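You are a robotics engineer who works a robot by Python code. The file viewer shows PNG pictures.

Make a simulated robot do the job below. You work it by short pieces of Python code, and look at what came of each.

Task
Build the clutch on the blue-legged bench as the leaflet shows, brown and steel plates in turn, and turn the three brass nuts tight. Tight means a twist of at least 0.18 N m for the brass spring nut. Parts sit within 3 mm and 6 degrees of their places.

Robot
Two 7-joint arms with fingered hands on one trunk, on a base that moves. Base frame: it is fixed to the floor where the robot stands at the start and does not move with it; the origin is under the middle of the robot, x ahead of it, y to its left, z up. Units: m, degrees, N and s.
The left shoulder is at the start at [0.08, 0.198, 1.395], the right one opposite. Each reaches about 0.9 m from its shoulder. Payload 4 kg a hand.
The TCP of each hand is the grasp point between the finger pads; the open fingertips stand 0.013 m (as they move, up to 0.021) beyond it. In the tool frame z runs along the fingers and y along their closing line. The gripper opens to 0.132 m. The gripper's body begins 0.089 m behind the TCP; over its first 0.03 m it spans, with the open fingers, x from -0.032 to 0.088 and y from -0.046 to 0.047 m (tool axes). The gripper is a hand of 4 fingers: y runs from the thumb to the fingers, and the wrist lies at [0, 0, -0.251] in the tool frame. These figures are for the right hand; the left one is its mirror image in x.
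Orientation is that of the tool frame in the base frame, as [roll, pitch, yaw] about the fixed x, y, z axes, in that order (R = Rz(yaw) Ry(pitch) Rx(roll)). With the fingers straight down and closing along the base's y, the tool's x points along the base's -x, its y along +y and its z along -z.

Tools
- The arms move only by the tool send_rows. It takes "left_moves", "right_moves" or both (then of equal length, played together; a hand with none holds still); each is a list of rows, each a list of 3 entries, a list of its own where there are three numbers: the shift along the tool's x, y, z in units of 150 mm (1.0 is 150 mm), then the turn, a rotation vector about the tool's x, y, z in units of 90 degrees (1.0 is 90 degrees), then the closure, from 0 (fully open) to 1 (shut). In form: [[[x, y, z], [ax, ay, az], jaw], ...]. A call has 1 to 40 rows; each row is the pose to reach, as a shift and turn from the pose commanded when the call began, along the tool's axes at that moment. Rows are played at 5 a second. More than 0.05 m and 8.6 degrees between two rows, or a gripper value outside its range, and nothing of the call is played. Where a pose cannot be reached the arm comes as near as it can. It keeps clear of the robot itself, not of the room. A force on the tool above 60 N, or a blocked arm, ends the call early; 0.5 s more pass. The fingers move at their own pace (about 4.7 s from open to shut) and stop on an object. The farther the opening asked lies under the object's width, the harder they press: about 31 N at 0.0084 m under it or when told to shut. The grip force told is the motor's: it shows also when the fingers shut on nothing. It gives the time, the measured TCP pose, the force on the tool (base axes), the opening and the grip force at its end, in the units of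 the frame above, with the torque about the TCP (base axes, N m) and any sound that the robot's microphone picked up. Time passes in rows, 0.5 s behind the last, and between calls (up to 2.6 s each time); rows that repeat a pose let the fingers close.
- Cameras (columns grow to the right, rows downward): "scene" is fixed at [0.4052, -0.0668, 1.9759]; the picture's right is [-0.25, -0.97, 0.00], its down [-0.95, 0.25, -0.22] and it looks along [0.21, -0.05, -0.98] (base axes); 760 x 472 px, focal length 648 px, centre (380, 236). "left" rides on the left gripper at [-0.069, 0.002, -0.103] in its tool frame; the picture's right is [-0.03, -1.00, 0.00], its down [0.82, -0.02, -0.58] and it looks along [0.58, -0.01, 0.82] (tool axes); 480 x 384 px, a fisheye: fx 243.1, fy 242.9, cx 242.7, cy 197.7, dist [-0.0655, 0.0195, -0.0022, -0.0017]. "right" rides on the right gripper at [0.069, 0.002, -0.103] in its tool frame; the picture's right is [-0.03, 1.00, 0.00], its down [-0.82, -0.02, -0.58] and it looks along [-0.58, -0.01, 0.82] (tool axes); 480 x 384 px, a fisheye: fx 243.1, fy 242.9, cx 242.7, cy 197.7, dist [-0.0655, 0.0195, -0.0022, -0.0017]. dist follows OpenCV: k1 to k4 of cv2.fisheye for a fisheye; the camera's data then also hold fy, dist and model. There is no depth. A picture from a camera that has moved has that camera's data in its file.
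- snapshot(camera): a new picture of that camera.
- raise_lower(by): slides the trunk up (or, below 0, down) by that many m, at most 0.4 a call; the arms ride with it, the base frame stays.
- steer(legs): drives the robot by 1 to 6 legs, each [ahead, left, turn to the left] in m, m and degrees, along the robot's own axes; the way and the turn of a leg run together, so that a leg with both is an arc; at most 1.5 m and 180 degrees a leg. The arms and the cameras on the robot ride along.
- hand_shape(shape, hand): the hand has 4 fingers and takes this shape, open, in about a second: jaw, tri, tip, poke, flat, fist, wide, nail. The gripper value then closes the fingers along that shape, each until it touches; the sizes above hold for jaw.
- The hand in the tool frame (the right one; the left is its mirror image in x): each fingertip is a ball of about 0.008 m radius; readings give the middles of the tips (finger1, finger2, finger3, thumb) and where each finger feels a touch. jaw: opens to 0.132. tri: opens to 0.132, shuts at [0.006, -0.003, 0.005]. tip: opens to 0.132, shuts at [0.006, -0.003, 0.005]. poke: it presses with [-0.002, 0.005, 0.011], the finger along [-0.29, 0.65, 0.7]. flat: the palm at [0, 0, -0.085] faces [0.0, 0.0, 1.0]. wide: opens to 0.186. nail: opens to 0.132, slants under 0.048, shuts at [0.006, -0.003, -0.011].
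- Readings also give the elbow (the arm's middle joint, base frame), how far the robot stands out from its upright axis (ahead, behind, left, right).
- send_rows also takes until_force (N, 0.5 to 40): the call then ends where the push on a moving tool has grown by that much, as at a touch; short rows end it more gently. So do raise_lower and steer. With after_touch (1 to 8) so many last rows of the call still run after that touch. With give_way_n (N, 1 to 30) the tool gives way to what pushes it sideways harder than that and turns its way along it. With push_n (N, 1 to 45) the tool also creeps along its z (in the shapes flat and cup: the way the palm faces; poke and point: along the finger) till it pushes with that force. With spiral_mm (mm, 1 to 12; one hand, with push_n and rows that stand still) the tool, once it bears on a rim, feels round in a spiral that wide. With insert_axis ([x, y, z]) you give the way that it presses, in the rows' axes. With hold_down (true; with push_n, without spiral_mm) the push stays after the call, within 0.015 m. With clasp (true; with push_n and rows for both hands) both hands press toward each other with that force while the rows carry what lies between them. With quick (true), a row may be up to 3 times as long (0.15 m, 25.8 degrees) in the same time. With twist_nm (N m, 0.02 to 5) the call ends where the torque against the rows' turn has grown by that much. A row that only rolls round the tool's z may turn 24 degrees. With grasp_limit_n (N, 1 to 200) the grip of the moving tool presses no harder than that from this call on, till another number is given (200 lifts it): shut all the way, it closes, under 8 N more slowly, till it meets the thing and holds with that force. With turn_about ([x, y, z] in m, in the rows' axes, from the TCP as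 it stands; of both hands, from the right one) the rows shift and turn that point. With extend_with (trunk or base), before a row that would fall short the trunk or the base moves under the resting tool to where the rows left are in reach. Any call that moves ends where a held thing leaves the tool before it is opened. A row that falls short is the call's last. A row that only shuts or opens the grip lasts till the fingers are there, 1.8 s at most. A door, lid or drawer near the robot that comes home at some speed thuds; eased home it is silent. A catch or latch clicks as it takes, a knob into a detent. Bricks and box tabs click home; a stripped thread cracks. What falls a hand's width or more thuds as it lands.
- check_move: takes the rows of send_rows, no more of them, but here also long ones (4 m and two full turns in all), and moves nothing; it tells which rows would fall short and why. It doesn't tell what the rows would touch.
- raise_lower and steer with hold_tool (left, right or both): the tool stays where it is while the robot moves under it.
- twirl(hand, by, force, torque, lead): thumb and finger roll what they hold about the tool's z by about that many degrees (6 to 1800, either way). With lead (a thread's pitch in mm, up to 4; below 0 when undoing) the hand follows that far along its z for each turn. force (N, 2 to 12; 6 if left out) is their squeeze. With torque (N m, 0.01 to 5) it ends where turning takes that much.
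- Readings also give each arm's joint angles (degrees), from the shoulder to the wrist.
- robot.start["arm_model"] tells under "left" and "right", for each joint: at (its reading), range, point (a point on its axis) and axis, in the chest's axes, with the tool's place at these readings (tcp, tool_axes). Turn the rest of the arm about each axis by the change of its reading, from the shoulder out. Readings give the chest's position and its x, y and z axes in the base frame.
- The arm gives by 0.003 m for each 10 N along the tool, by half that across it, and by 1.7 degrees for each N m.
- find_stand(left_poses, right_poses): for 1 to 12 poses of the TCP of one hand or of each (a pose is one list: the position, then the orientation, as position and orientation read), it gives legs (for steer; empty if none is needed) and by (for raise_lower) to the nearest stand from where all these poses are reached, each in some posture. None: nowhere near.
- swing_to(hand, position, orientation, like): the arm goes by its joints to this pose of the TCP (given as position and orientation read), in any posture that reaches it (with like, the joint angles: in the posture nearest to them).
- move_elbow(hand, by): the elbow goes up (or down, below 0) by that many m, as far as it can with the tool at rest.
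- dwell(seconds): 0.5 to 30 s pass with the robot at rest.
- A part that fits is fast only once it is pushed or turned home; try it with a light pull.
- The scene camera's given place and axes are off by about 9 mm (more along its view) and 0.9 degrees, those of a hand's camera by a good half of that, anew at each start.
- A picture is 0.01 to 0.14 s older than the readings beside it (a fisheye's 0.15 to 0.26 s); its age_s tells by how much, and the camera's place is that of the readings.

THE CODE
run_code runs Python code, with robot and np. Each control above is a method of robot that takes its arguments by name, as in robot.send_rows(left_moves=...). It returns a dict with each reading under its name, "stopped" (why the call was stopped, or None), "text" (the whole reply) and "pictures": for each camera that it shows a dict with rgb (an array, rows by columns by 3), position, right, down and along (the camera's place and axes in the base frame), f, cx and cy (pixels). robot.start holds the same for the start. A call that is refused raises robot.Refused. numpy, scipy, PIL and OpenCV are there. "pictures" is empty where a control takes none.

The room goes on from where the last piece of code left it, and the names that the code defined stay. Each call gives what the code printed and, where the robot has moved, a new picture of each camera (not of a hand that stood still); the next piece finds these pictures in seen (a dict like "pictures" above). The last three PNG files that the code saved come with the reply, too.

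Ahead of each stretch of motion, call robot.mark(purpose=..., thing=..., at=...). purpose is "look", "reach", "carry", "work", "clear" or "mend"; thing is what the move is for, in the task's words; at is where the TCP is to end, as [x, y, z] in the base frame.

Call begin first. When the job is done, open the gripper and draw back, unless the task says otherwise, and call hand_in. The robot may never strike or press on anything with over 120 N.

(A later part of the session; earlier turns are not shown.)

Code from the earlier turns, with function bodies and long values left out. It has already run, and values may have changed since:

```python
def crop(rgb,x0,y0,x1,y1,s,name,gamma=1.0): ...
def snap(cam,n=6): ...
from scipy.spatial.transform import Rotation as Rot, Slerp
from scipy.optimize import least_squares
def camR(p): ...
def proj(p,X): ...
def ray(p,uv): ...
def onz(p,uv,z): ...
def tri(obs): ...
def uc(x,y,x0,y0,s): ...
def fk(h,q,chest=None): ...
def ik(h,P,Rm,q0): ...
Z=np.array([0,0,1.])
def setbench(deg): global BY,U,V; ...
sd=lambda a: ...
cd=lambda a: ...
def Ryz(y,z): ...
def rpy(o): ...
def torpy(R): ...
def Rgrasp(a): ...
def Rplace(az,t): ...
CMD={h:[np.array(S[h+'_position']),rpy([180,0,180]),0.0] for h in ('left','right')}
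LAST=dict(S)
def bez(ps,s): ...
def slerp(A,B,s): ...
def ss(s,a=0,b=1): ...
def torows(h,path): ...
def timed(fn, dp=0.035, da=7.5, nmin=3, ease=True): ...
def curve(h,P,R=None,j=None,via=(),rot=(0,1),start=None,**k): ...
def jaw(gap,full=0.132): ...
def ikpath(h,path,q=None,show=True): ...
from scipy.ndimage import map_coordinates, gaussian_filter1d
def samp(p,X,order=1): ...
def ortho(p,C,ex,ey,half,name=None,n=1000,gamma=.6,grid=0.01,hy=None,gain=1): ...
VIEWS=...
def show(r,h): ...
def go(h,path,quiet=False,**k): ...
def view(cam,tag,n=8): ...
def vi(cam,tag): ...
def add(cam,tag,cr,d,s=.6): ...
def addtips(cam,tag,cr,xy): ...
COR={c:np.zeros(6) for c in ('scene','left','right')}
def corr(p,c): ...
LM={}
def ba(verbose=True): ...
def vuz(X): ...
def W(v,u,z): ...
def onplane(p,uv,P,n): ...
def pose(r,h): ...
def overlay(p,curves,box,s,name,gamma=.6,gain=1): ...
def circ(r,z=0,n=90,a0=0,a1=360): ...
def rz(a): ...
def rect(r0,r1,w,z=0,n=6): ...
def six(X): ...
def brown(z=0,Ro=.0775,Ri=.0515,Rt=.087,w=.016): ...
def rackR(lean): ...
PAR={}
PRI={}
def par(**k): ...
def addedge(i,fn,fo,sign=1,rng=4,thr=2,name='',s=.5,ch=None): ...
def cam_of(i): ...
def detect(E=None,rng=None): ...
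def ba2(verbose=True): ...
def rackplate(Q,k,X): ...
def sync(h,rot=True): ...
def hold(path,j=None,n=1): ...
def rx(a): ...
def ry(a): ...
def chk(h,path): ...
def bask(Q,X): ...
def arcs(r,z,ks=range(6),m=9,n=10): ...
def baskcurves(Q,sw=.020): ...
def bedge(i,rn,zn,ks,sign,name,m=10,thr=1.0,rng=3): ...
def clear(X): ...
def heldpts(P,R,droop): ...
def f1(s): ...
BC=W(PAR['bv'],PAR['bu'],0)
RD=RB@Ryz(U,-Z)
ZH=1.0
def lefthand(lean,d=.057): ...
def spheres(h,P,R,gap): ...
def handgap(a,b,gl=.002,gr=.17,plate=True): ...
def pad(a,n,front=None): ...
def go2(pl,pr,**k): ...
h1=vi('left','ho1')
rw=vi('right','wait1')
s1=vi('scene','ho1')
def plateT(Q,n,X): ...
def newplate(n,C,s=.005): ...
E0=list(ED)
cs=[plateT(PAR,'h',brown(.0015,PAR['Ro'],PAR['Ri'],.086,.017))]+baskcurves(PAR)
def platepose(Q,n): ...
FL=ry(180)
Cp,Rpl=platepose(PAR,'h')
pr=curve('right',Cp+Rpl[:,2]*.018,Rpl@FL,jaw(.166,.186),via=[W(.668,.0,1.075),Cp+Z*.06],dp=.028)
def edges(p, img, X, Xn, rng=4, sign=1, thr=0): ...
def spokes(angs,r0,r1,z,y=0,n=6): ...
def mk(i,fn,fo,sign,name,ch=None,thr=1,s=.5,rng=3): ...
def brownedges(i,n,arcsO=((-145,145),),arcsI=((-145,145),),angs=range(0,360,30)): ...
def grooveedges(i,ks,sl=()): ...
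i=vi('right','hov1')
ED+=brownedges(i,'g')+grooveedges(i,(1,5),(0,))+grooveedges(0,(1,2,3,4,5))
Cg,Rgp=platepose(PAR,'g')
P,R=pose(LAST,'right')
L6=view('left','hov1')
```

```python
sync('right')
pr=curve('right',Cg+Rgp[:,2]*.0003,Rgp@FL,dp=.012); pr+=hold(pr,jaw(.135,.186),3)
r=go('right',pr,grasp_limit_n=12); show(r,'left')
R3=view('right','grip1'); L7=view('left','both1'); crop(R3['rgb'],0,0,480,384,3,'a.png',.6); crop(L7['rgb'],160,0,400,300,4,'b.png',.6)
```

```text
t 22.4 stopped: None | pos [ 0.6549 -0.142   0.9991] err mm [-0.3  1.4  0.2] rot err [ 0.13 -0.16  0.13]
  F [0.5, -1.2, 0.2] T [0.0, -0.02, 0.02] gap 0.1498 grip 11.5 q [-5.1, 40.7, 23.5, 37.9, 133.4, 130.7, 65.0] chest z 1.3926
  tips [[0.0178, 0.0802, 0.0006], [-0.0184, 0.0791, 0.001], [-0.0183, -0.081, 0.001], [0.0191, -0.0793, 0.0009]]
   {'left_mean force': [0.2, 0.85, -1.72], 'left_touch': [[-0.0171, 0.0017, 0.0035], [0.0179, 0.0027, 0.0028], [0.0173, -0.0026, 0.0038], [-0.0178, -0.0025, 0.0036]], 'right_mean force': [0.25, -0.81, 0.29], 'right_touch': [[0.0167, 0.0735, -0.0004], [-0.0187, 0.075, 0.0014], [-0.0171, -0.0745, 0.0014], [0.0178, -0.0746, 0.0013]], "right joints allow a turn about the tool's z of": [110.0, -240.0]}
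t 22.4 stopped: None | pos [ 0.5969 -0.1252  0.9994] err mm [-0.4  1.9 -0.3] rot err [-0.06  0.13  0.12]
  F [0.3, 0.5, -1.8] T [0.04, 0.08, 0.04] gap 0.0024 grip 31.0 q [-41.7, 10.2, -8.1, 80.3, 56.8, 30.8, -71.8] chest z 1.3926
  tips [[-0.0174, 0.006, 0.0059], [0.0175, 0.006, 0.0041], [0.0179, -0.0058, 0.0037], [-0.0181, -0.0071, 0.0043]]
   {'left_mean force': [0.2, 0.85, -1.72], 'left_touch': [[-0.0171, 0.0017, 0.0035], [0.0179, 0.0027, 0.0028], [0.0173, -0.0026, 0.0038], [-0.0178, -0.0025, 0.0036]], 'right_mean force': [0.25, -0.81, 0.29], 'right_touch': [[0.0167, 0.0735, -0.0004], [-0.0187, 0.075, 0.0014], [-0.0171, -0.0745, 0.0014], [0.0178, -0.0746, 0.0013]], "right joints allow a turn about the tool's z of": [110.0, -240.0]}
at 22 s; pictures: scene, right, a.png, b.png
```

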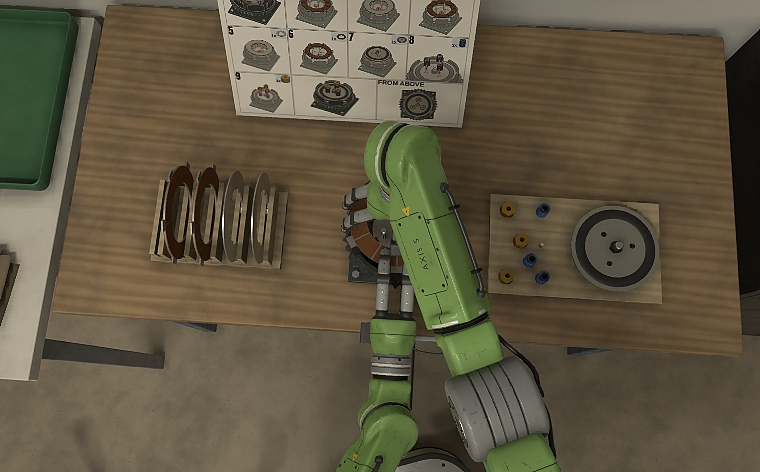

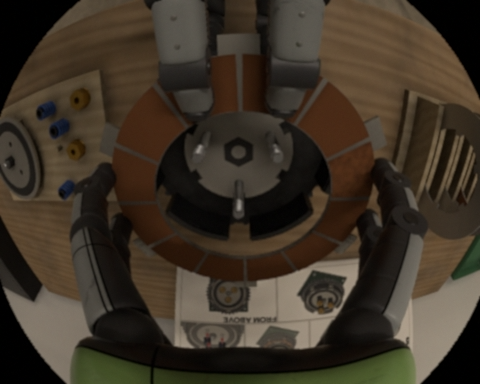

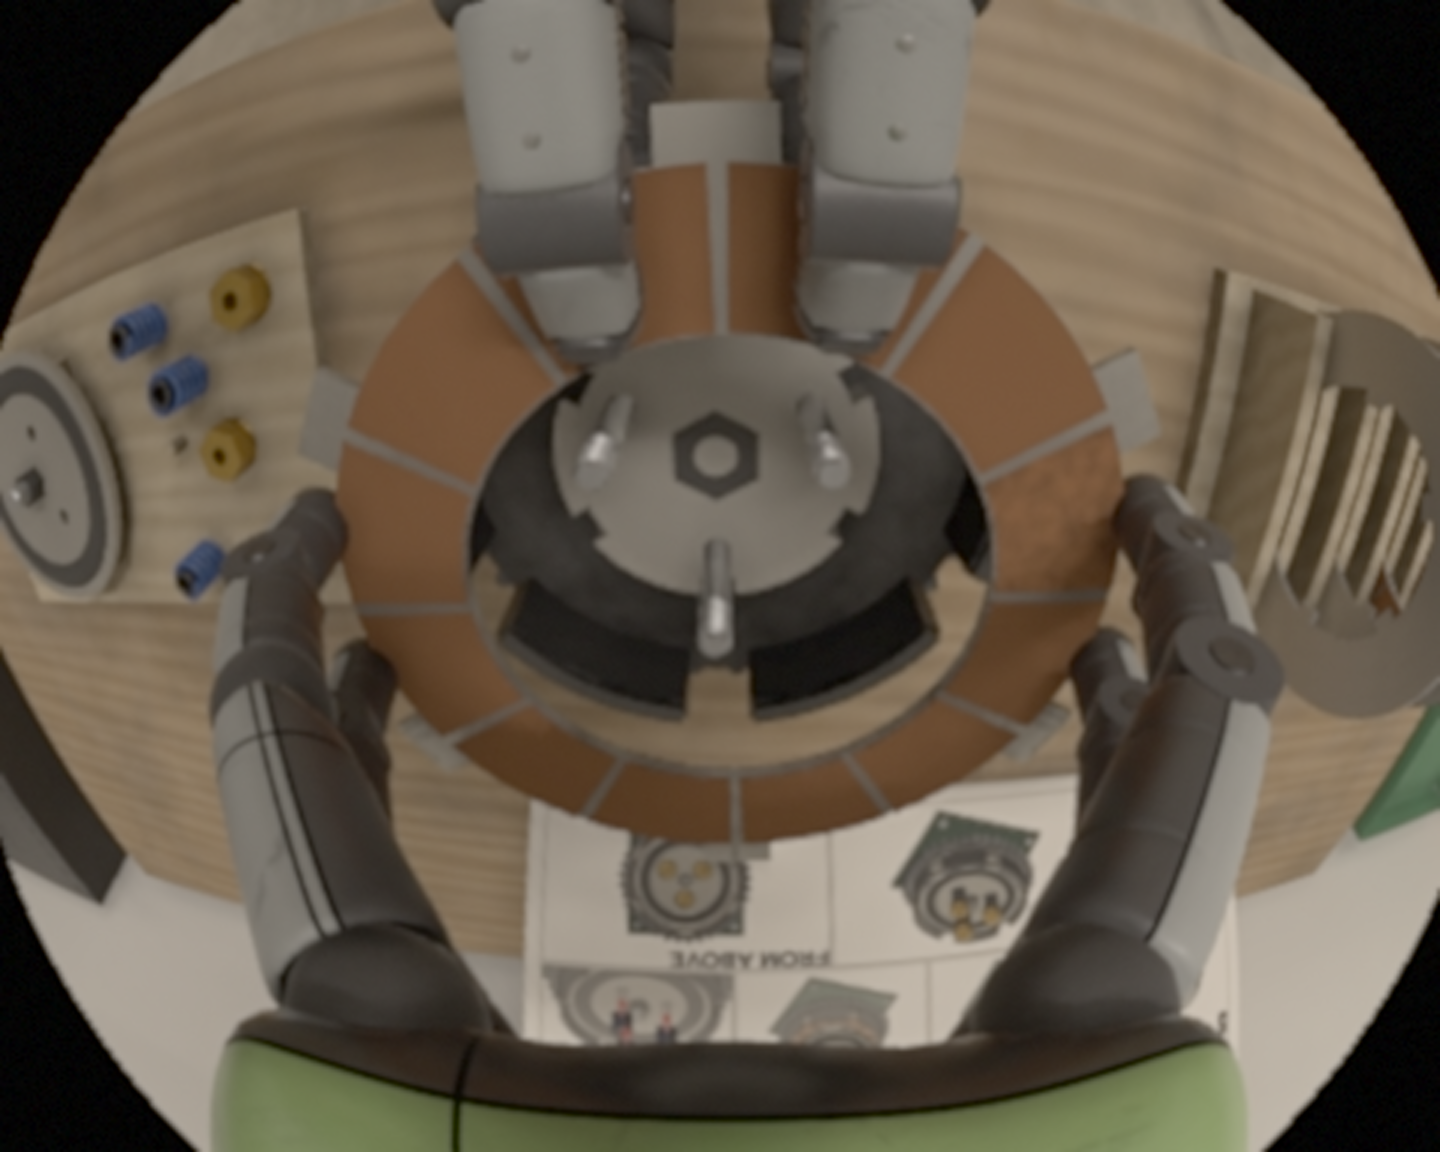

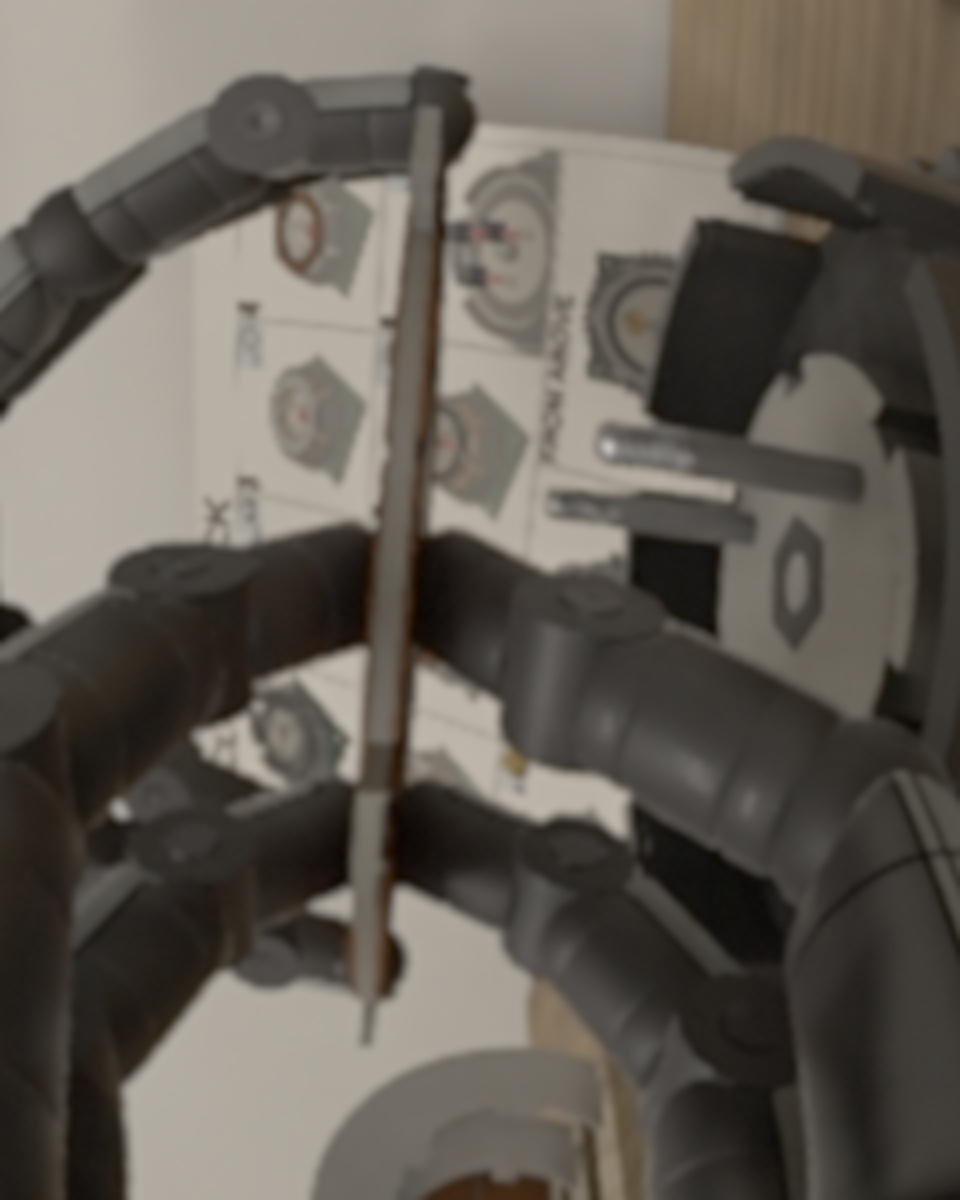

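```python
def left_away(k,lean=0,Cz=0.):
    P0,R0_,_=CMD['left']; Rg=rz(PAR['ryaw'])@Rgrasp(30); C=rackplate(PAR,k,np.zeros(3))+Z*Cz; Pe=C-Rg[:,2]*.112; Re=Rg@rx(lean); j=jaw(.014)
    Pb=P0-V*.05+Z*.002
    def f(s):
        if s<.2: return P0+(Pb-P0)*s/.2,R0_,j
        t=(s-.2)/.8; return bez([Pb,Pb-V*.04+U*.02,W(.53,vuz(Pe)[1]-.02,1.12),Pe-Rg[:,2]*.04,Pe],t),slerp(R0_,Re,ss(t,.05,.92)),j
    return [(P0,R0_,j)]+timed(f,dp=.032,da=7.5)
def handclear(h,P,R,gap):
    A,ra=spheres(h,P,R,gap); return min(clear(a)[1]-r_*1000 for a,r_ in zip(A,ra))
sync('left'); sync('right')
BC=W(PAR['bv'],PAR['bu'],0)
pl=left_away(4,0,-.002)
pr=[tuple(CMD['right'])]*5+curve('right',BC+Z*.952,RD,dp=.012); pr=pad(pr,len(pl))
print(len(pl),[handgap(a,b,.014,.15,False) for a,b in zip(pl,pr)]); print([round(handclear('left',p,R,.014)) for p,R,j in pl])
c=robot.check_move(left_moves=torows('left',pl),right_moves=torows('right',pr))['text'].split('\n')[0]; print(c)
```

```text
21 [44, 49, 57, 68, 64, 61, 62, 69, 76, 83, 89, 95, 100, 106, 109, 114, 123, 134, 134, 128, 124]
[9, 17, 27, 47, 64, 78, 90, 101, 112, 117, 109, 101, 95, 89, 84, 78, 71, 63, 48, 31, 25]
every row is in reach
at 22 s; pictures: scene
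```

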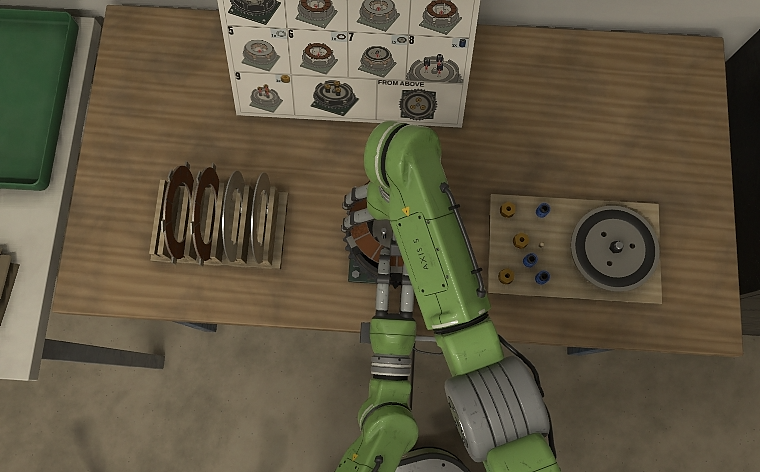

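```python
robot.mark(purpose='carry',thing='first brown plate',at=(BC+Z*.947).tolist())
r=go2([pl[0]]+pl,[pr[0]]+pr)
R4=view('right','low1'); L8=view('left','pre2'); i=vi('right','low1')
P,R=pose(r,'right'); newplate('k',P)
overlay(cam_of(i),[plateT(PAR,'k',brown(.0018,PAR['Ro'],PAR['Ri'],.087,.018))]+baskcurves(PAR,PAR['sw']),(0,0,480,384),3,'a.png')
```

```text
t 28.8 stopped: None | pos [0.6766 0.0862 1.0347] err mm [ 1.3 -2.  -0.9] rot err [ 0.33 -0.11  0.1 ]
  F [-0.1, -0.5, -0.4] T [0.04, -0.01, 0.0] gap 0.0139 grip 0.0 q [-9.0, 22.8, 16.0, 82.3, 148.0, 111.1, -133.9] chest z 1.3906
  tips [[-0.0183, 0.0144, 0.0049], [0.0191, 0.0148, 0.0048], [0.0178, -0.0149, 0.0053], [-0.0191, -0.0153, 0.0048]]
   {'right_touch': [[0.0175, 0.0754, -0.0005], [-0.0182, 0.0754, 0.0008], [-0.0157, -0.0744, 0.0015], [0.0178, -0.0751, 0.0001]], "left joints allow a turn about the tool's z of": [40.0, -300.0], "right joints allow a turn about the tool's z of": [100.0, -250.0]}
t 28.8 stopped: None | pos [ 0.6574 -0.1481  0.9527] err mm [ 0.8 -0.4  0.7] rot err [ 0.13  0.06 -0.08]
  F [1.0, -1.0, 0.1] T [0.02, -0.02, 0.0] gap 0.1494 grip 12.1 q [-4.9, 38.9, 20.8, 37.0, 139.7, 119.0, 72.5] chest z 1.3906
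  tips [[0.0178, 0.0802, 0.0006], [-0.0184, 0.0791, 0.001], [-0.0176, -0.0806, 0.0004], [0.0191, -0.0793, 0.0009]]
   {'right_touch': [[0.0175, 0.0754, -0.0005], [-0.0182, 0.0754, 0.0008], [-0.0157, -0.0744, 0.0015], [0.0178, -0.0751, 0.0001]], "left joints allow a turn about the tool's z of": [40.0, -300.0], "right joints allow a turn about the tool's z of": [100.0, -250.0]}
at 29 s; pictures: scene, right, left, a.png
```

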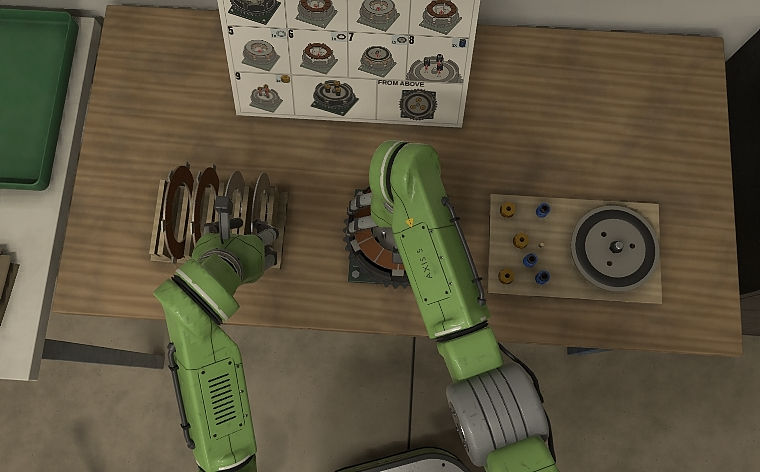

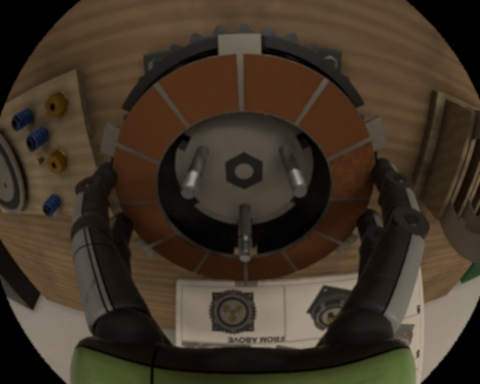

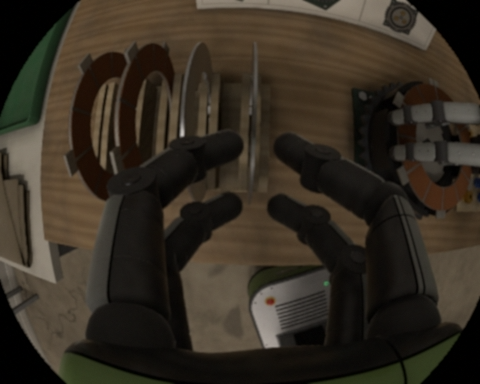

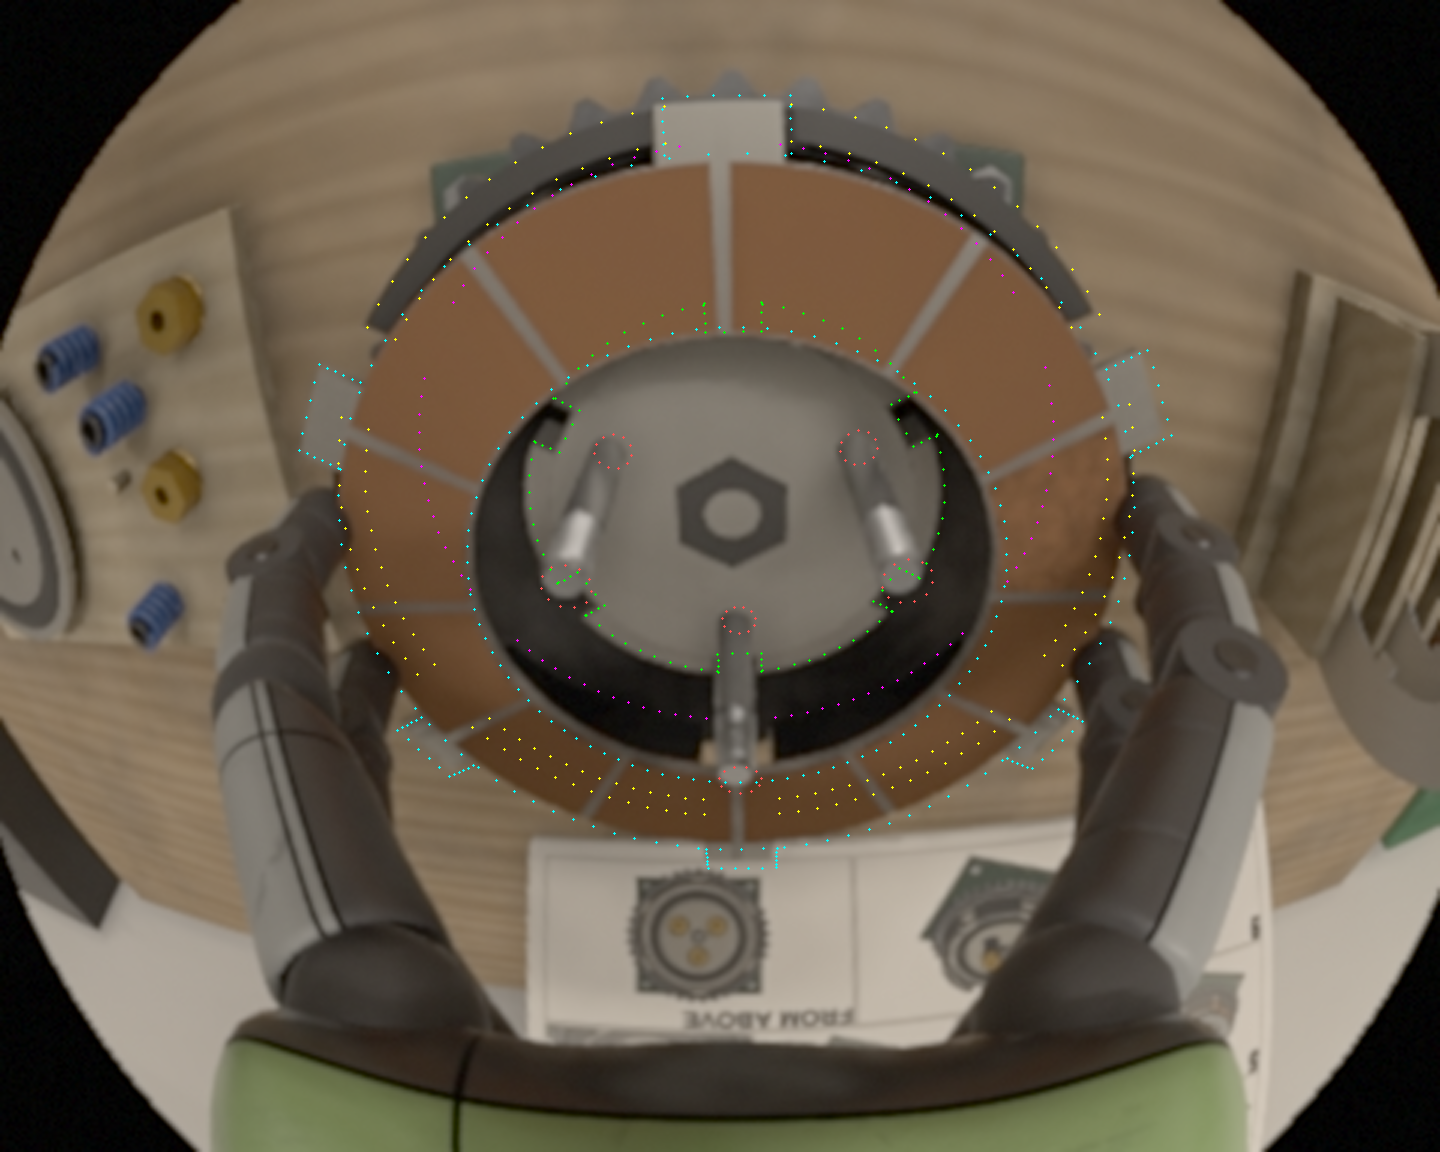

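```python
par(hx=(.012,.002),hc=(.0065,.002),zn=(.9235,.003))
def hexs(a,z,ks=range(6),n=4,f=.35): return np.vstack([np.stack([np.full(n,a),np.linspace(-f,f,n)*a,np.full(n,z)],1)@rz(30+60*k).T for k in ks])
def baskedges(i,hub=(0,1,4,5),near=True):
    E=[]
    def be(rn,zn,ks,sign,name,m=12,thr=.7): E.append(mk(i,lambda Q:bask(Q,arcs(Q[rn],Q[zn],ks,m)),lambda Q:bask(Q,arcs(Q[rn]+.001,Q[zn],ks,m)),sign,name,thr=thr))
    if hub: be('Rh','zh',hub,-1,'hub')
    if near: be('Rwo','zw',(2,3),1,'wallout',10); be('Rw','zw',(2,3),1,'wallin',14)
    E.append(mk(i,lambda Q:bask(Q,hexs(Q['hx'],Q['zn'])),lambda Q:bask(Q,hexs(Q['hx']+.001,Q['zn'])),1,'hex'))
    E.append(mk(i,lambda Q:bask(Q,circ(Q['hc'],Q['zn'],16)),lambda Q:bask(Q,circ(Q['hc']+.001,Q['zn'],16)),-1,'hc'))
    return E
En=brownedges(i,'k',((-180,180),),((-180,180),))+baskedges(i)+grooveedges(i,(2,4))
ED+=En; detect(En,rng=3.5); ba2(False); detect(rng=1.5); ba2(False)
print({k:round(float(v),4) for k,v in PAR.items()}); print({c:(COR[c][:3]*1000,np.degrees(COR[c][3:])) for c in COR}); print([(v['tag'],(v['d']*1000).round(1)) for v in VIEWS if 'd' in v and v['cam']!='scene'])
def report(E):
    for g in E:
        e=((proj(cam_of(g['i']),g['fn'](PAR))-g['uv'])*g['n']).sum(1)[g['ok']]
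        print(' ',g['name'],len(e),'/',len(g['ok']),*( ('med',np.median(e).round(2),'mad',np.median(np.abs(e)).round(2)) if len(e) else ()),end=';')
    print()
report(En)
def rel(n): print('plate-basket mm',round((PAR[n+'v']-PAR['bv'])*1e3,2),round((PAR[n+'u']-PAR['bu'])*1e3,2),'z',round(PAR[n+'z'],4),'yaw',round(PAR[n+'yaw']-PAR['byaw'],2),'pitch',round(PAR[n+'p'],2),'roll',round(PAR[n+'r'],2))
rel('k')
overlay(cam_of(i),[plateT(PAR,'k',brown(.0018,PAR['Ro'],PAR['Ri'],.087,.018))]+baskcurves(PAR,PAR['sw']),(90,15,400,300),4.5,'a.png')
overlay(cam_of(vi('left','pre2')),[plateT(PAR,'k',brown(.0018,PAR['Ro'],PAR['Ri'],.087,.018))]+baskcurves(PAR,PAR['sw'])[:1],(340,70,480,230),6,'b.png',.6,1.5)
```

```text
{'rv': 0.6698, 'ru': 0.4756, 'rz': 0.9406, 'pitch': 0.0455, 'ryaw': 0.1773, 'Ro': 0.0778, 'Ri': 0.0505, 'tb': 0.0025, 'l0': 0.3989, 'l1': 0.2725, 'l2': 0.0926, 'bv': 0.6698, 'bu': 0.0635, 'byaw': 0.1791, 'zw': 0.9374, 'zh': 0.9216, 'zf': 0.905, 'Rw': 0.0801, 'Rwo': 0.0865, 'Rh': 0.0464, 'zs': 0.972, 'Rs': 0.03, 'hv': 0.6668, 'hu': 0.0658, 'hz': 0.9996, 'hyaw': 0.1829, 'hp': 2.5693, 'hr': -0.2485, 'gw': 0.0105, 'sw': 0.0208, 'gv': 0.6673, 'gu': 0.0673, 'gz': 0.9985, 'gyaw': 0.8462, 'gp': 2.3843, 'gr': -0.0591, 'kv': 0.6718, 'ku': 0.0635, 'kz': 0.9501, 'kyaw': 0.3201, 'kp': 1.193, 'kr': 0.0461, 'hx': 0.012, 'hc': 0.0059, 'zn': 0.9223}
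{'scene': (array([-3.7333, -3.4108, -6.6052]), array([ 0.7346, -0.7257, -0.1226])), 'left': (array([-7.247 ,  3.9805,  1.6097]), array([-0.1995, -0.2588, -0.4004])), 'right': (array([ 0.1505, -3.6931, -7.7664]), array([ 0.2523, -0.1199, -0.3968]))}
[('start', array([-0.1, -0. , -0.1, -0.1, -0.1,  0.5])), ('start', array([-0.2, -0.1, -0. ,  0.1, -0.2, -0.3])), ('way1', array([-0.2, -0. ,  0.5, -0.5,  0.7,  0.9])), ('pre1', array([ 0.2,  0.3, -0.9,  0.1,  0. , -0.2])), ('wait1', array([ 0.1, -0.2, -0. ,  0.2, -0.1, -0.7])), ('ho1', array([ 0.1, -0.1,  0.2,  0.1, -0.8, -0.6])), ('hov1', array([-0.6,  0.6, -0.2, -0.6, -0.5, -0.3])), ('low1', array([ 0.6, -0.3,  0.3,  0.7,  0.6,  0.1]))]
  kRo 45 / 62 med -0.1 mad 0.26;  kRi 60 / 62 med 0.04 mad 0.11;  kspokes 72 / 72 med -0.03 mad 0.14;  hub 40 / 40 med 0.05 mad 0.18;  wallout 18 / 20 med 0.19 mad 0.25;  wallin 19 / 20 med -0.12 mad 0.12;  hex 24 / 24 med -0.0 mad 0.1;  hc 16 / 16 med 0.0 mad 0.11;  groove 6 / 6 med 0.07 mad 0.07;  groove 6 / 6 med -0.1 mad 0.1;
plate-basket mm 2.08 -0.07 z 0.9501 yaw 0.14 pitch 1.19 roll 0.05
at 29 s; pictures: a.png, b.png
```

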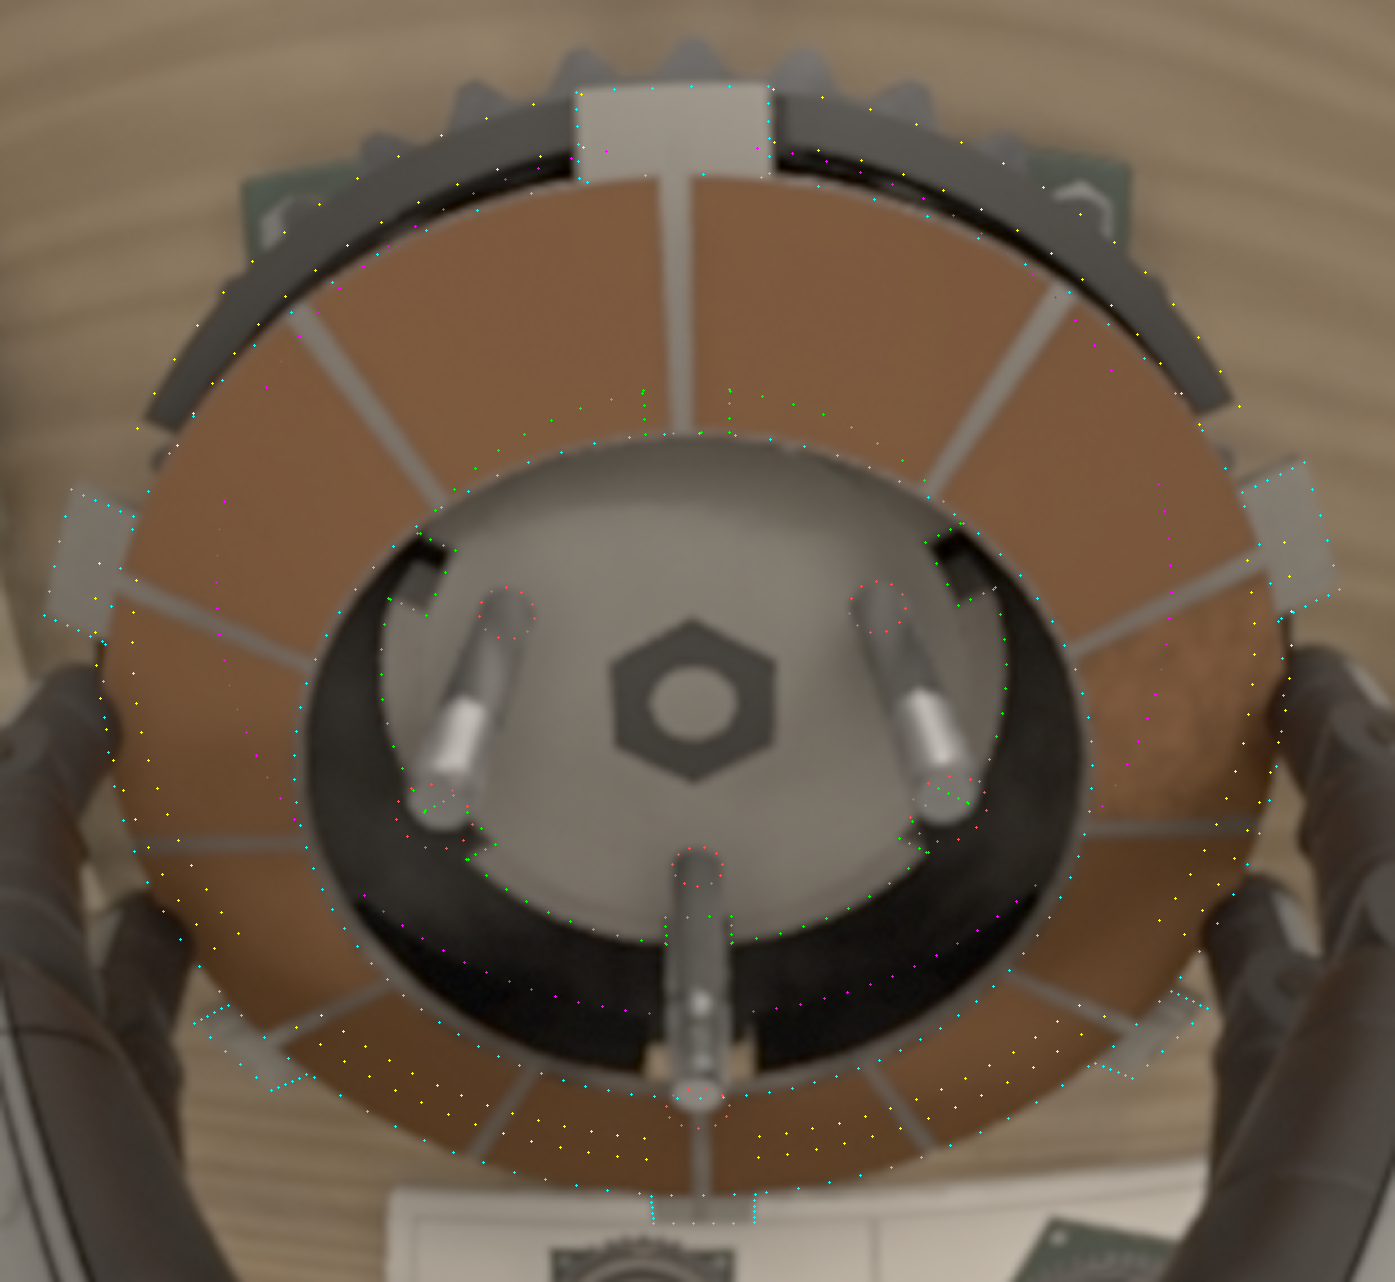

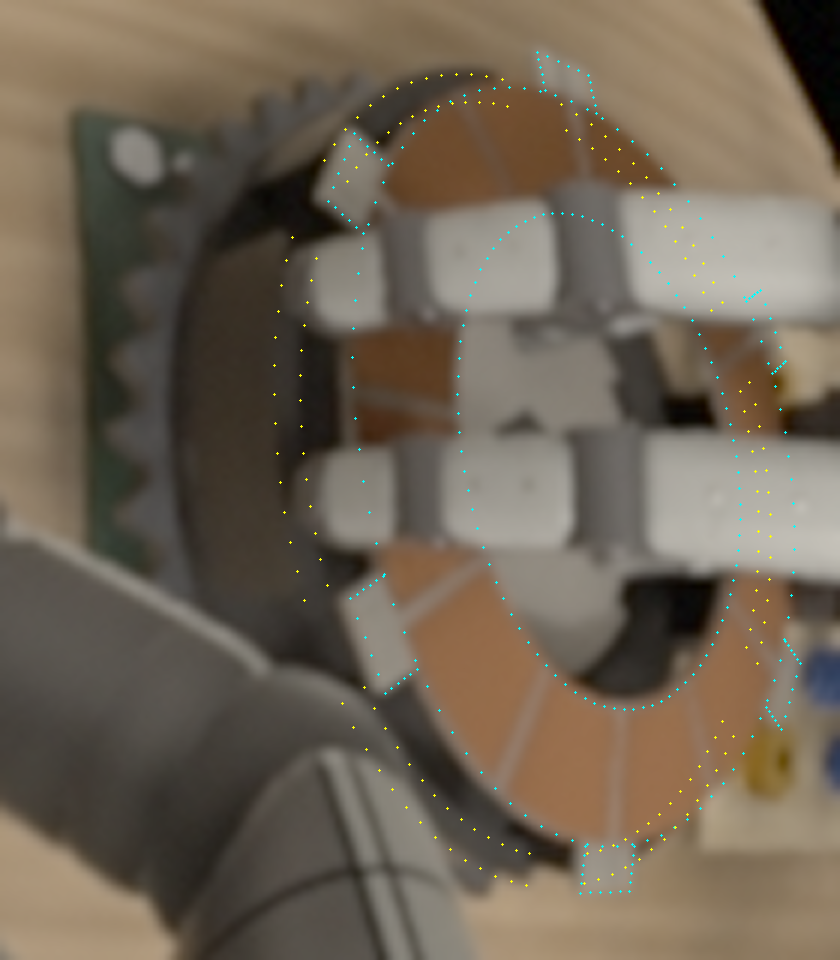

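```python
def localfit(E,names,rngs=(4,2,1.5),freeview=True,sv=1.5):
    vs=sorted({e['i'] for e in E if VIEWS[e['i']]['cam']!='scene'}) if freeview else []; pv=np.array([.0005]*3+[.0012]*3)*sv; pm=np.array([PRI[k] for k in names]).reshape(-1,2)
    for rg in rngs:
        detect(E,rg)
        def f(x):
            for n,i in enumerate(vs): v=VIEWS[i]; v['d']=x[6*n:6*n+6].copy(); v['c']=corr(v['p'],COR[v['cam']]+v['d'])
            PAR.update(zip(names,x[6*len(vs):]))
            return np.concatenate([(x[:6*len(vs)].reshape(-1,6)/pv).ravel(),(x[6*len(vs):]-pm[:,0])/pm[:,1]]+[((proj(cam_of(g['i']),g['fn'](PAR))-g['uv'])*g['n']).sum(1)[g['ok']]/g['s'] for g in E])
        r=least_squares(f,np.r_[np.ravel([VIEWS[i].get('d',np.zeros(6)) for i in vs]),[PAR[k] for k in names]],x_scale='jac',loss='cauchy',f_scale=1.5); f(r.x)
    report(E); print('  view d',[(VIEWS[i]['d']*1000).round(1) for i in vs])
def pn(n): return [n+s for s in ('v','u','z','yaw','p','r')]
def aligned(n,z):
    # tool pose that puts the held plate n on the basket's axis, level, at height z
    C,Rp=platepose(PAR,n); D=rz(BY+PAR['byaw'])@Rp.T; P,R,_=CMD['right']; return W(PAR['bv'],PAR['bu'],z)+D@(P-C),D@R
sync('right')
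P,R=aligned('k',.9441)
r=go('right',curve('right',P,R,dp=.004))
def measure_brown(tag):
    view('right',tag); i=vi('right',tag); P,R=pose(LAST,'right'); newplate('m',P-Z*.002,.003)
    localfit(brownedges(i,'m',((-180,180),),((-180,180),))+baskedges(i)+grooveedges(i,(2,4)),pn('m')); rel('m'); return i
i=measure_brown('low1b')
```

```text
t 29.7 stopped: None | pos [ 0.6562 -0.1476  0.9452] err mm [ 0.8 -0.2 -1.4] rot err [-0.03  0.11  0.04]
  F [-0.4, -0.5, -0.2] T [-0.05, 0.04, 0.01] gap 0.1495 grip 11.7 q [-5.1, 37.1, 21.0, 38.7, 140.0, 117.7, 73.4] chest z 1.3906
  tips [[0.0178, 0.0802, 0.0006], [-0.0184, 0.0791, 0.001], [-0.0176, -0.0806, 0.0004], [0.0191, -0.0793, 0.0009]]
   {'right_touch': [[0.017, 0.0747, -0.0002], [-0.0177, 0.0755, 0.0008], [-0.0169, -0.075, 0.0006], [0.0181, -0.0743, 0.0007]], "right joints allow a turn about the tool's z of": [100.0, -250.0]}
  mRo 47 / 62 med -0.09 mad 0.22;  mRi 60 / 62 med 0.08 mad 0.18;  mspokes 70 / 72 med -0.0 mad 0.09;  hub 40 / 40 med 0.0 mad 0.17;  wallout 18 / 20 med 0.25 mad 0.29;  wallin 16 / 20 med -0.41 mad 0.41;  hex 24 / 24 med -0.1 mad 0.11;  hc 16 / 16 med 0.0 mad 0.01;  groove 6 / 6 med 0.19 mad 0.19;  groove 6 / 6 med -0.1 mad 0.15;
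  view d [array([-1.1,  0.8, -1.6,  2.2, -0.2, -0.3])]
plate-basket mm -0.16 -0.28 z 0.9443 yaw 0.11 pitch 0.24 roll -0.04
at 30 s; pictures: scene, right
```

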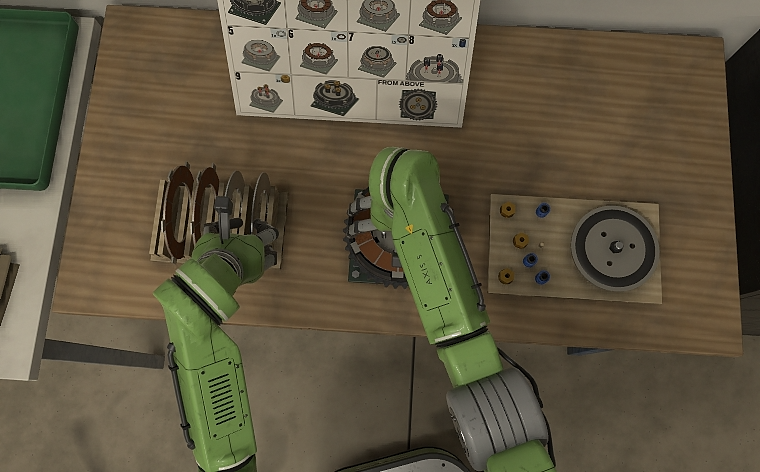

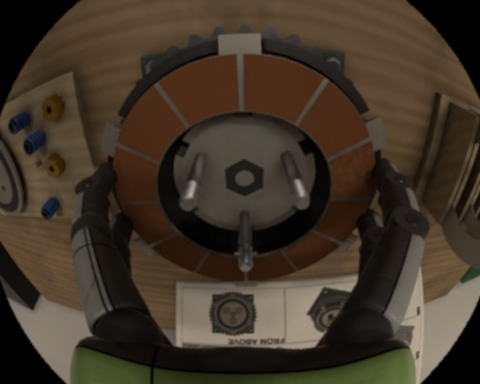

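```python
robot.mark(purpose='clear',thing='first brown plate',at=CMD['right'][0].tolist())
r=go('right',hold([CMD['right']],jaw(.166,.186),2))
R5=view('right','in1'); i=vi('right','in1'); newplate('m',BC+Z*.907,.004)
localfit(brownedges(i,'m',((-50,50),),((40,320),))+baskedges(i),pn('m')); rel('m')
overlay(cam_of(i),[plateT(PAR,'m',brown(.0018,PAR['Ro'],PAR['Ri'],.087,.018))],(90,15,400,300),4.5,'a.png',.6,1.3)
```

```text
t 31.1 stopped: None | pos [ 0.6564 -0.1476  0.9457] err mm [ 1.  -0.2 -0.9] rot err [0.07 0.08 0.04]
  F [-0.1, 0.7, 0.0] T [0.03, -0.02, 0.04] gap 0.1653 grip 0.2 q [-5.1, 37.1, 21.0, 38.7, 140.0, 117.7, 73.4] chest z 1.3906
  tips [[0.0182, 0.0905, -0.0071], [-0.0184, 0.0904, -0.0061], [-0.0174, -0.0911, -0.0055], [0.0181, -0.0909, -0.0063]]
   {'left_mean force': [0.2, 0.17, 0.02], 'right_mean force': [-0.12, -0.21, -0.28], "right joints allow a turn about the tool's z of": [100.0, -250.0]}
  mRo 16 / 18 med -0.05 mad 0.1;  mRi 36 / 48 med 0.0 mad 0.11;  mspokes 65 / 72 med 0.01 mad 0.1;  hub 40 / 40 med 0.1 mad 0.2;  wallout 19 / 20 med 0.11 mad 0.3;  wallin 20 / 20 med -0.25 mad 0.29;  hex 24 / 24 med -0.0 mad 0.1;  hc 16 / 16 med -0.0 mad 0.15;
  view d [array([-0.9,  0.4, -0.4,  0.4,  0.1,  0. ])]
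plate-basket mm 0.16 0.51 z 0.9088 yaw -0.6 pitch -0.15 roll -0.14
at 31 s; pictures: scene, right, a.png
```

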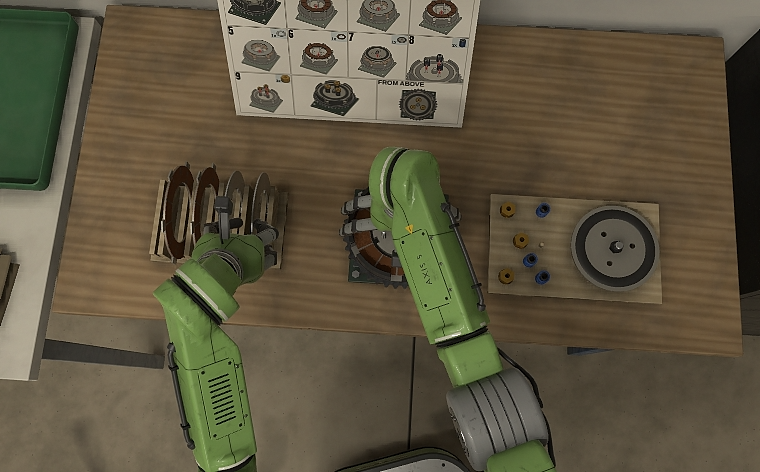

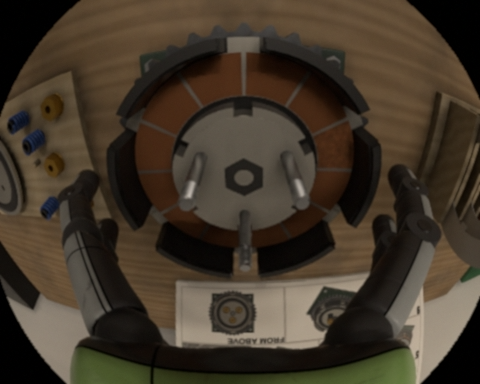

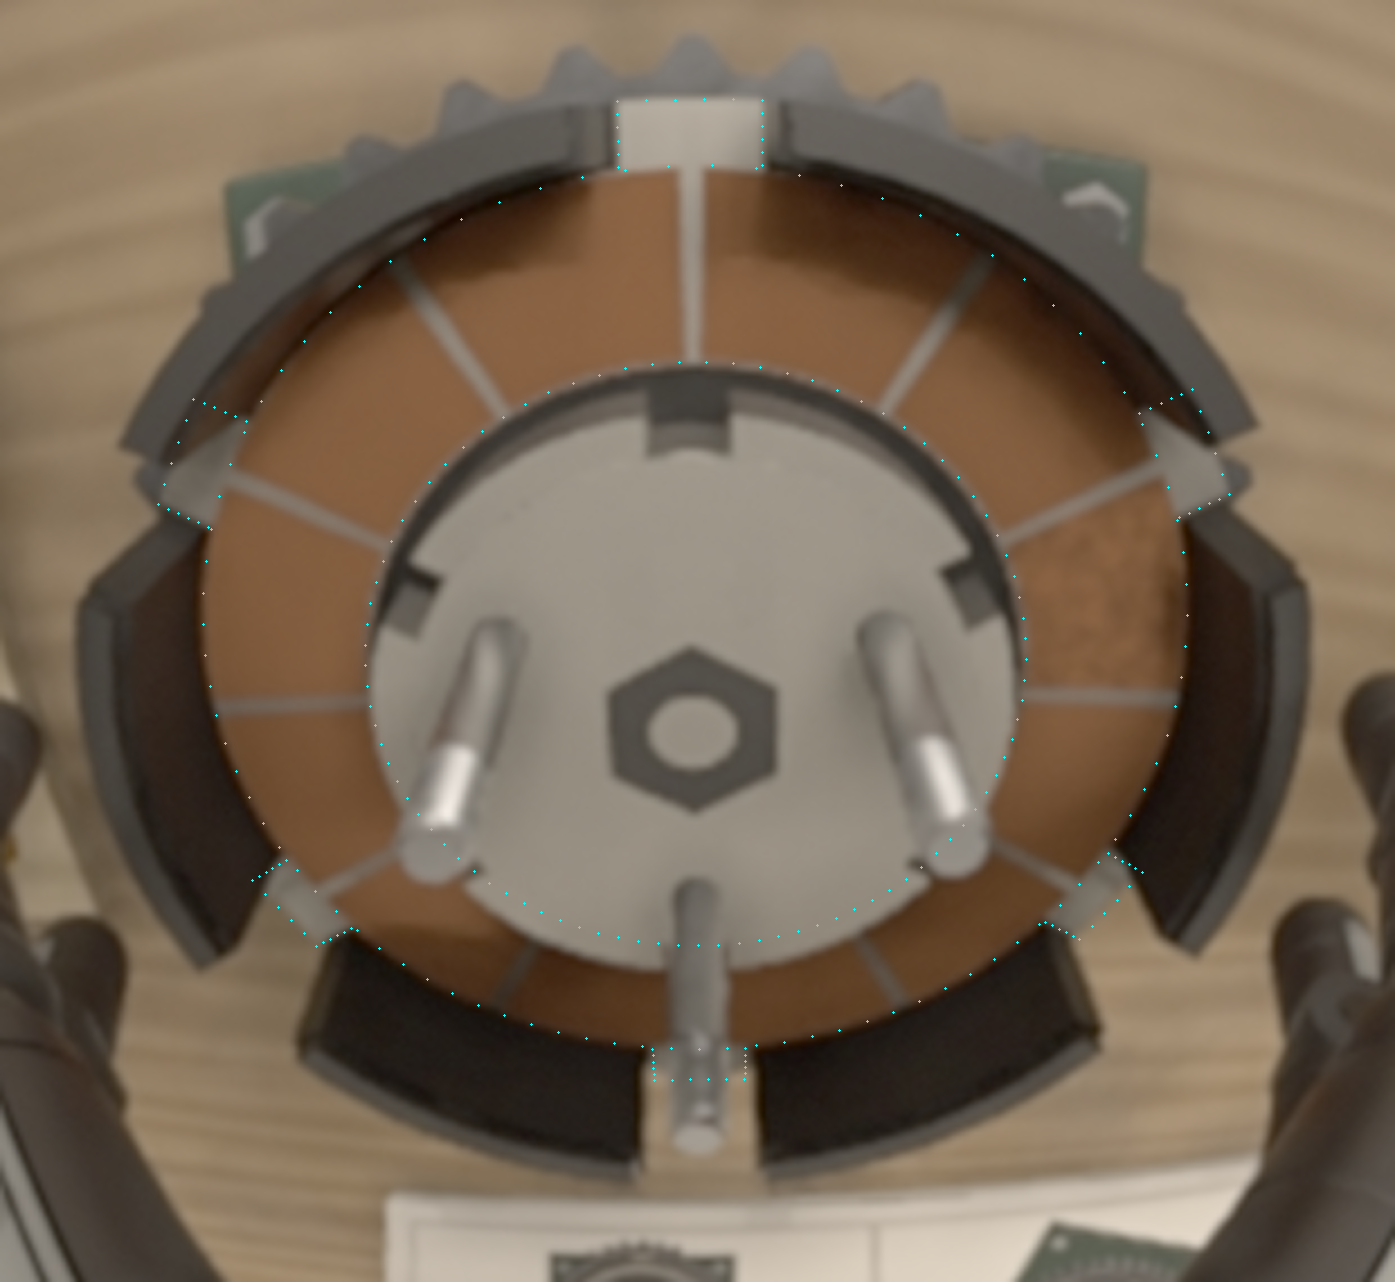

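```python
par(So=(.075,.003),Si=(.0475,.003),sz=(-.0025,.003),St=(.042,.002),tw=(.008,.002))
def steel(Q,z=0): return np.vstack([circ(Q['So'],z),arcs(Q['Si'],z,m=6),six(rect(Q['Si'],Q['St'],Q['tw'],z,4))])
def rackedges(i,side,ks,a0,a1,inner=True):
    E=[]
    for k in ks:
        for rn,sg in ((('Ro',1),('Ri',-1)) if k<3 else (('So',0),('Si',0)))[:2 if inner else 1]:
            E.append(mk(i,lambda Q,k=k,rn=rn:rackplate(Q,k,circ(Q[rn],side*Q['tb']/2,25,a0,a1))+Z*(Q['sz'] if k>2 else 0),lambda Q,k=k,rn=rn:rackplate(Q,k,circ(Q[rn]+.001,side*Q['tb']/2,25,a0,a1))+Z*(Q['sz'] if k>2 else 0),sg,'p%d%s'%(k,rn),thr=1.5))
    return E
p1=vi('left','pre1'); p2=vi('left','pre2')
localfit(rackedges(p1,1,(3,4),30,160,False)+rackedges(0,-1,(3,4),-10,190,False),['So','sz'],(2.5,1.5),freeview=False); print(PAR['So'],PAR['sz'])
localfit(rackedges(p2,-1,(1,2),65,170),[],(3,1.5))
def vispose(i):
    # tool pose from the fitted camera
    v=VIEWS[i]; h=v['cam']; q=corr(v['p'],v['d']); Rc=camR(q); R=Rc@MNT[h][1].T; return q['position']-R@MNT[h][0],R
MNT={}
for h in ('left','right'):
    A=[];B=[]
    for v in VIEWS:
        if v['cam']==h: P,R=pose(v['r'],h); A.append(R.T@(v['p']['position']-P)); B.append(R.T@camR(v['p']))
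    MNT[h]=(np.mean(A,0),Rot.from_matrix(B).mean().as_matrix()); print(h,MNT[h][0],np.std(A,0))
P,R=vispose(p2); print(vuz(P),vuz(pose(LAST,'left')[0]),vuz(rackplate(PAR,4,np.zeros(3))))
cs=[rackplate(PAR,k,steel(PAR))+Z*PAR['sz'] for k in (3,4)]
overlay(cam_of(p1),cs,(360,50,470,210),7,'a.png',.6,1.3); overlay(cam_of(p2),cs,(150,30,330,240),5,'b.png',.6,1.3); overlay(cam_of(h1),cs,(225,250,330,355),9,'c.png',.6,1.5)
```

```text
p3So 24 / 25 med 0.0 mad 0.24;  p4So 13 / 25 med 0.2 mad 0.2;  p3So 20 / 25 med -0.2 mad 0.37;  p4So 24 / 25 med -0.29 mad 0.37;
  view d []
0.07609414201889132 -0.0044928574936731695
  p1Ro 25 / 25 med 0.1 mad 0.11;  p1Ri 25 / 25 med -0.09 mad 0.11;  p2Ro 25 / 25 med -0.04 mad 0.15;  p2Ri 25 / 25 med -0.03 mad 0.1;
  view d [array([ 0.4,  0.5,  1.3, -0.8,  1. ,  0.4])]
left [-0.0694  0.0012 -0.1036] [0.0009 0.0008 0.0008]
right [ 0.0697  0.0016 -0.1042] [0.0006 0.0007 0.0005]
[0.6164 0.2925 1.0344] [0.6163 0.2923 1.0348] [0.6704 0.2938 0.9406]
at 31 s; pictures: a.png, b.png, c.png
```

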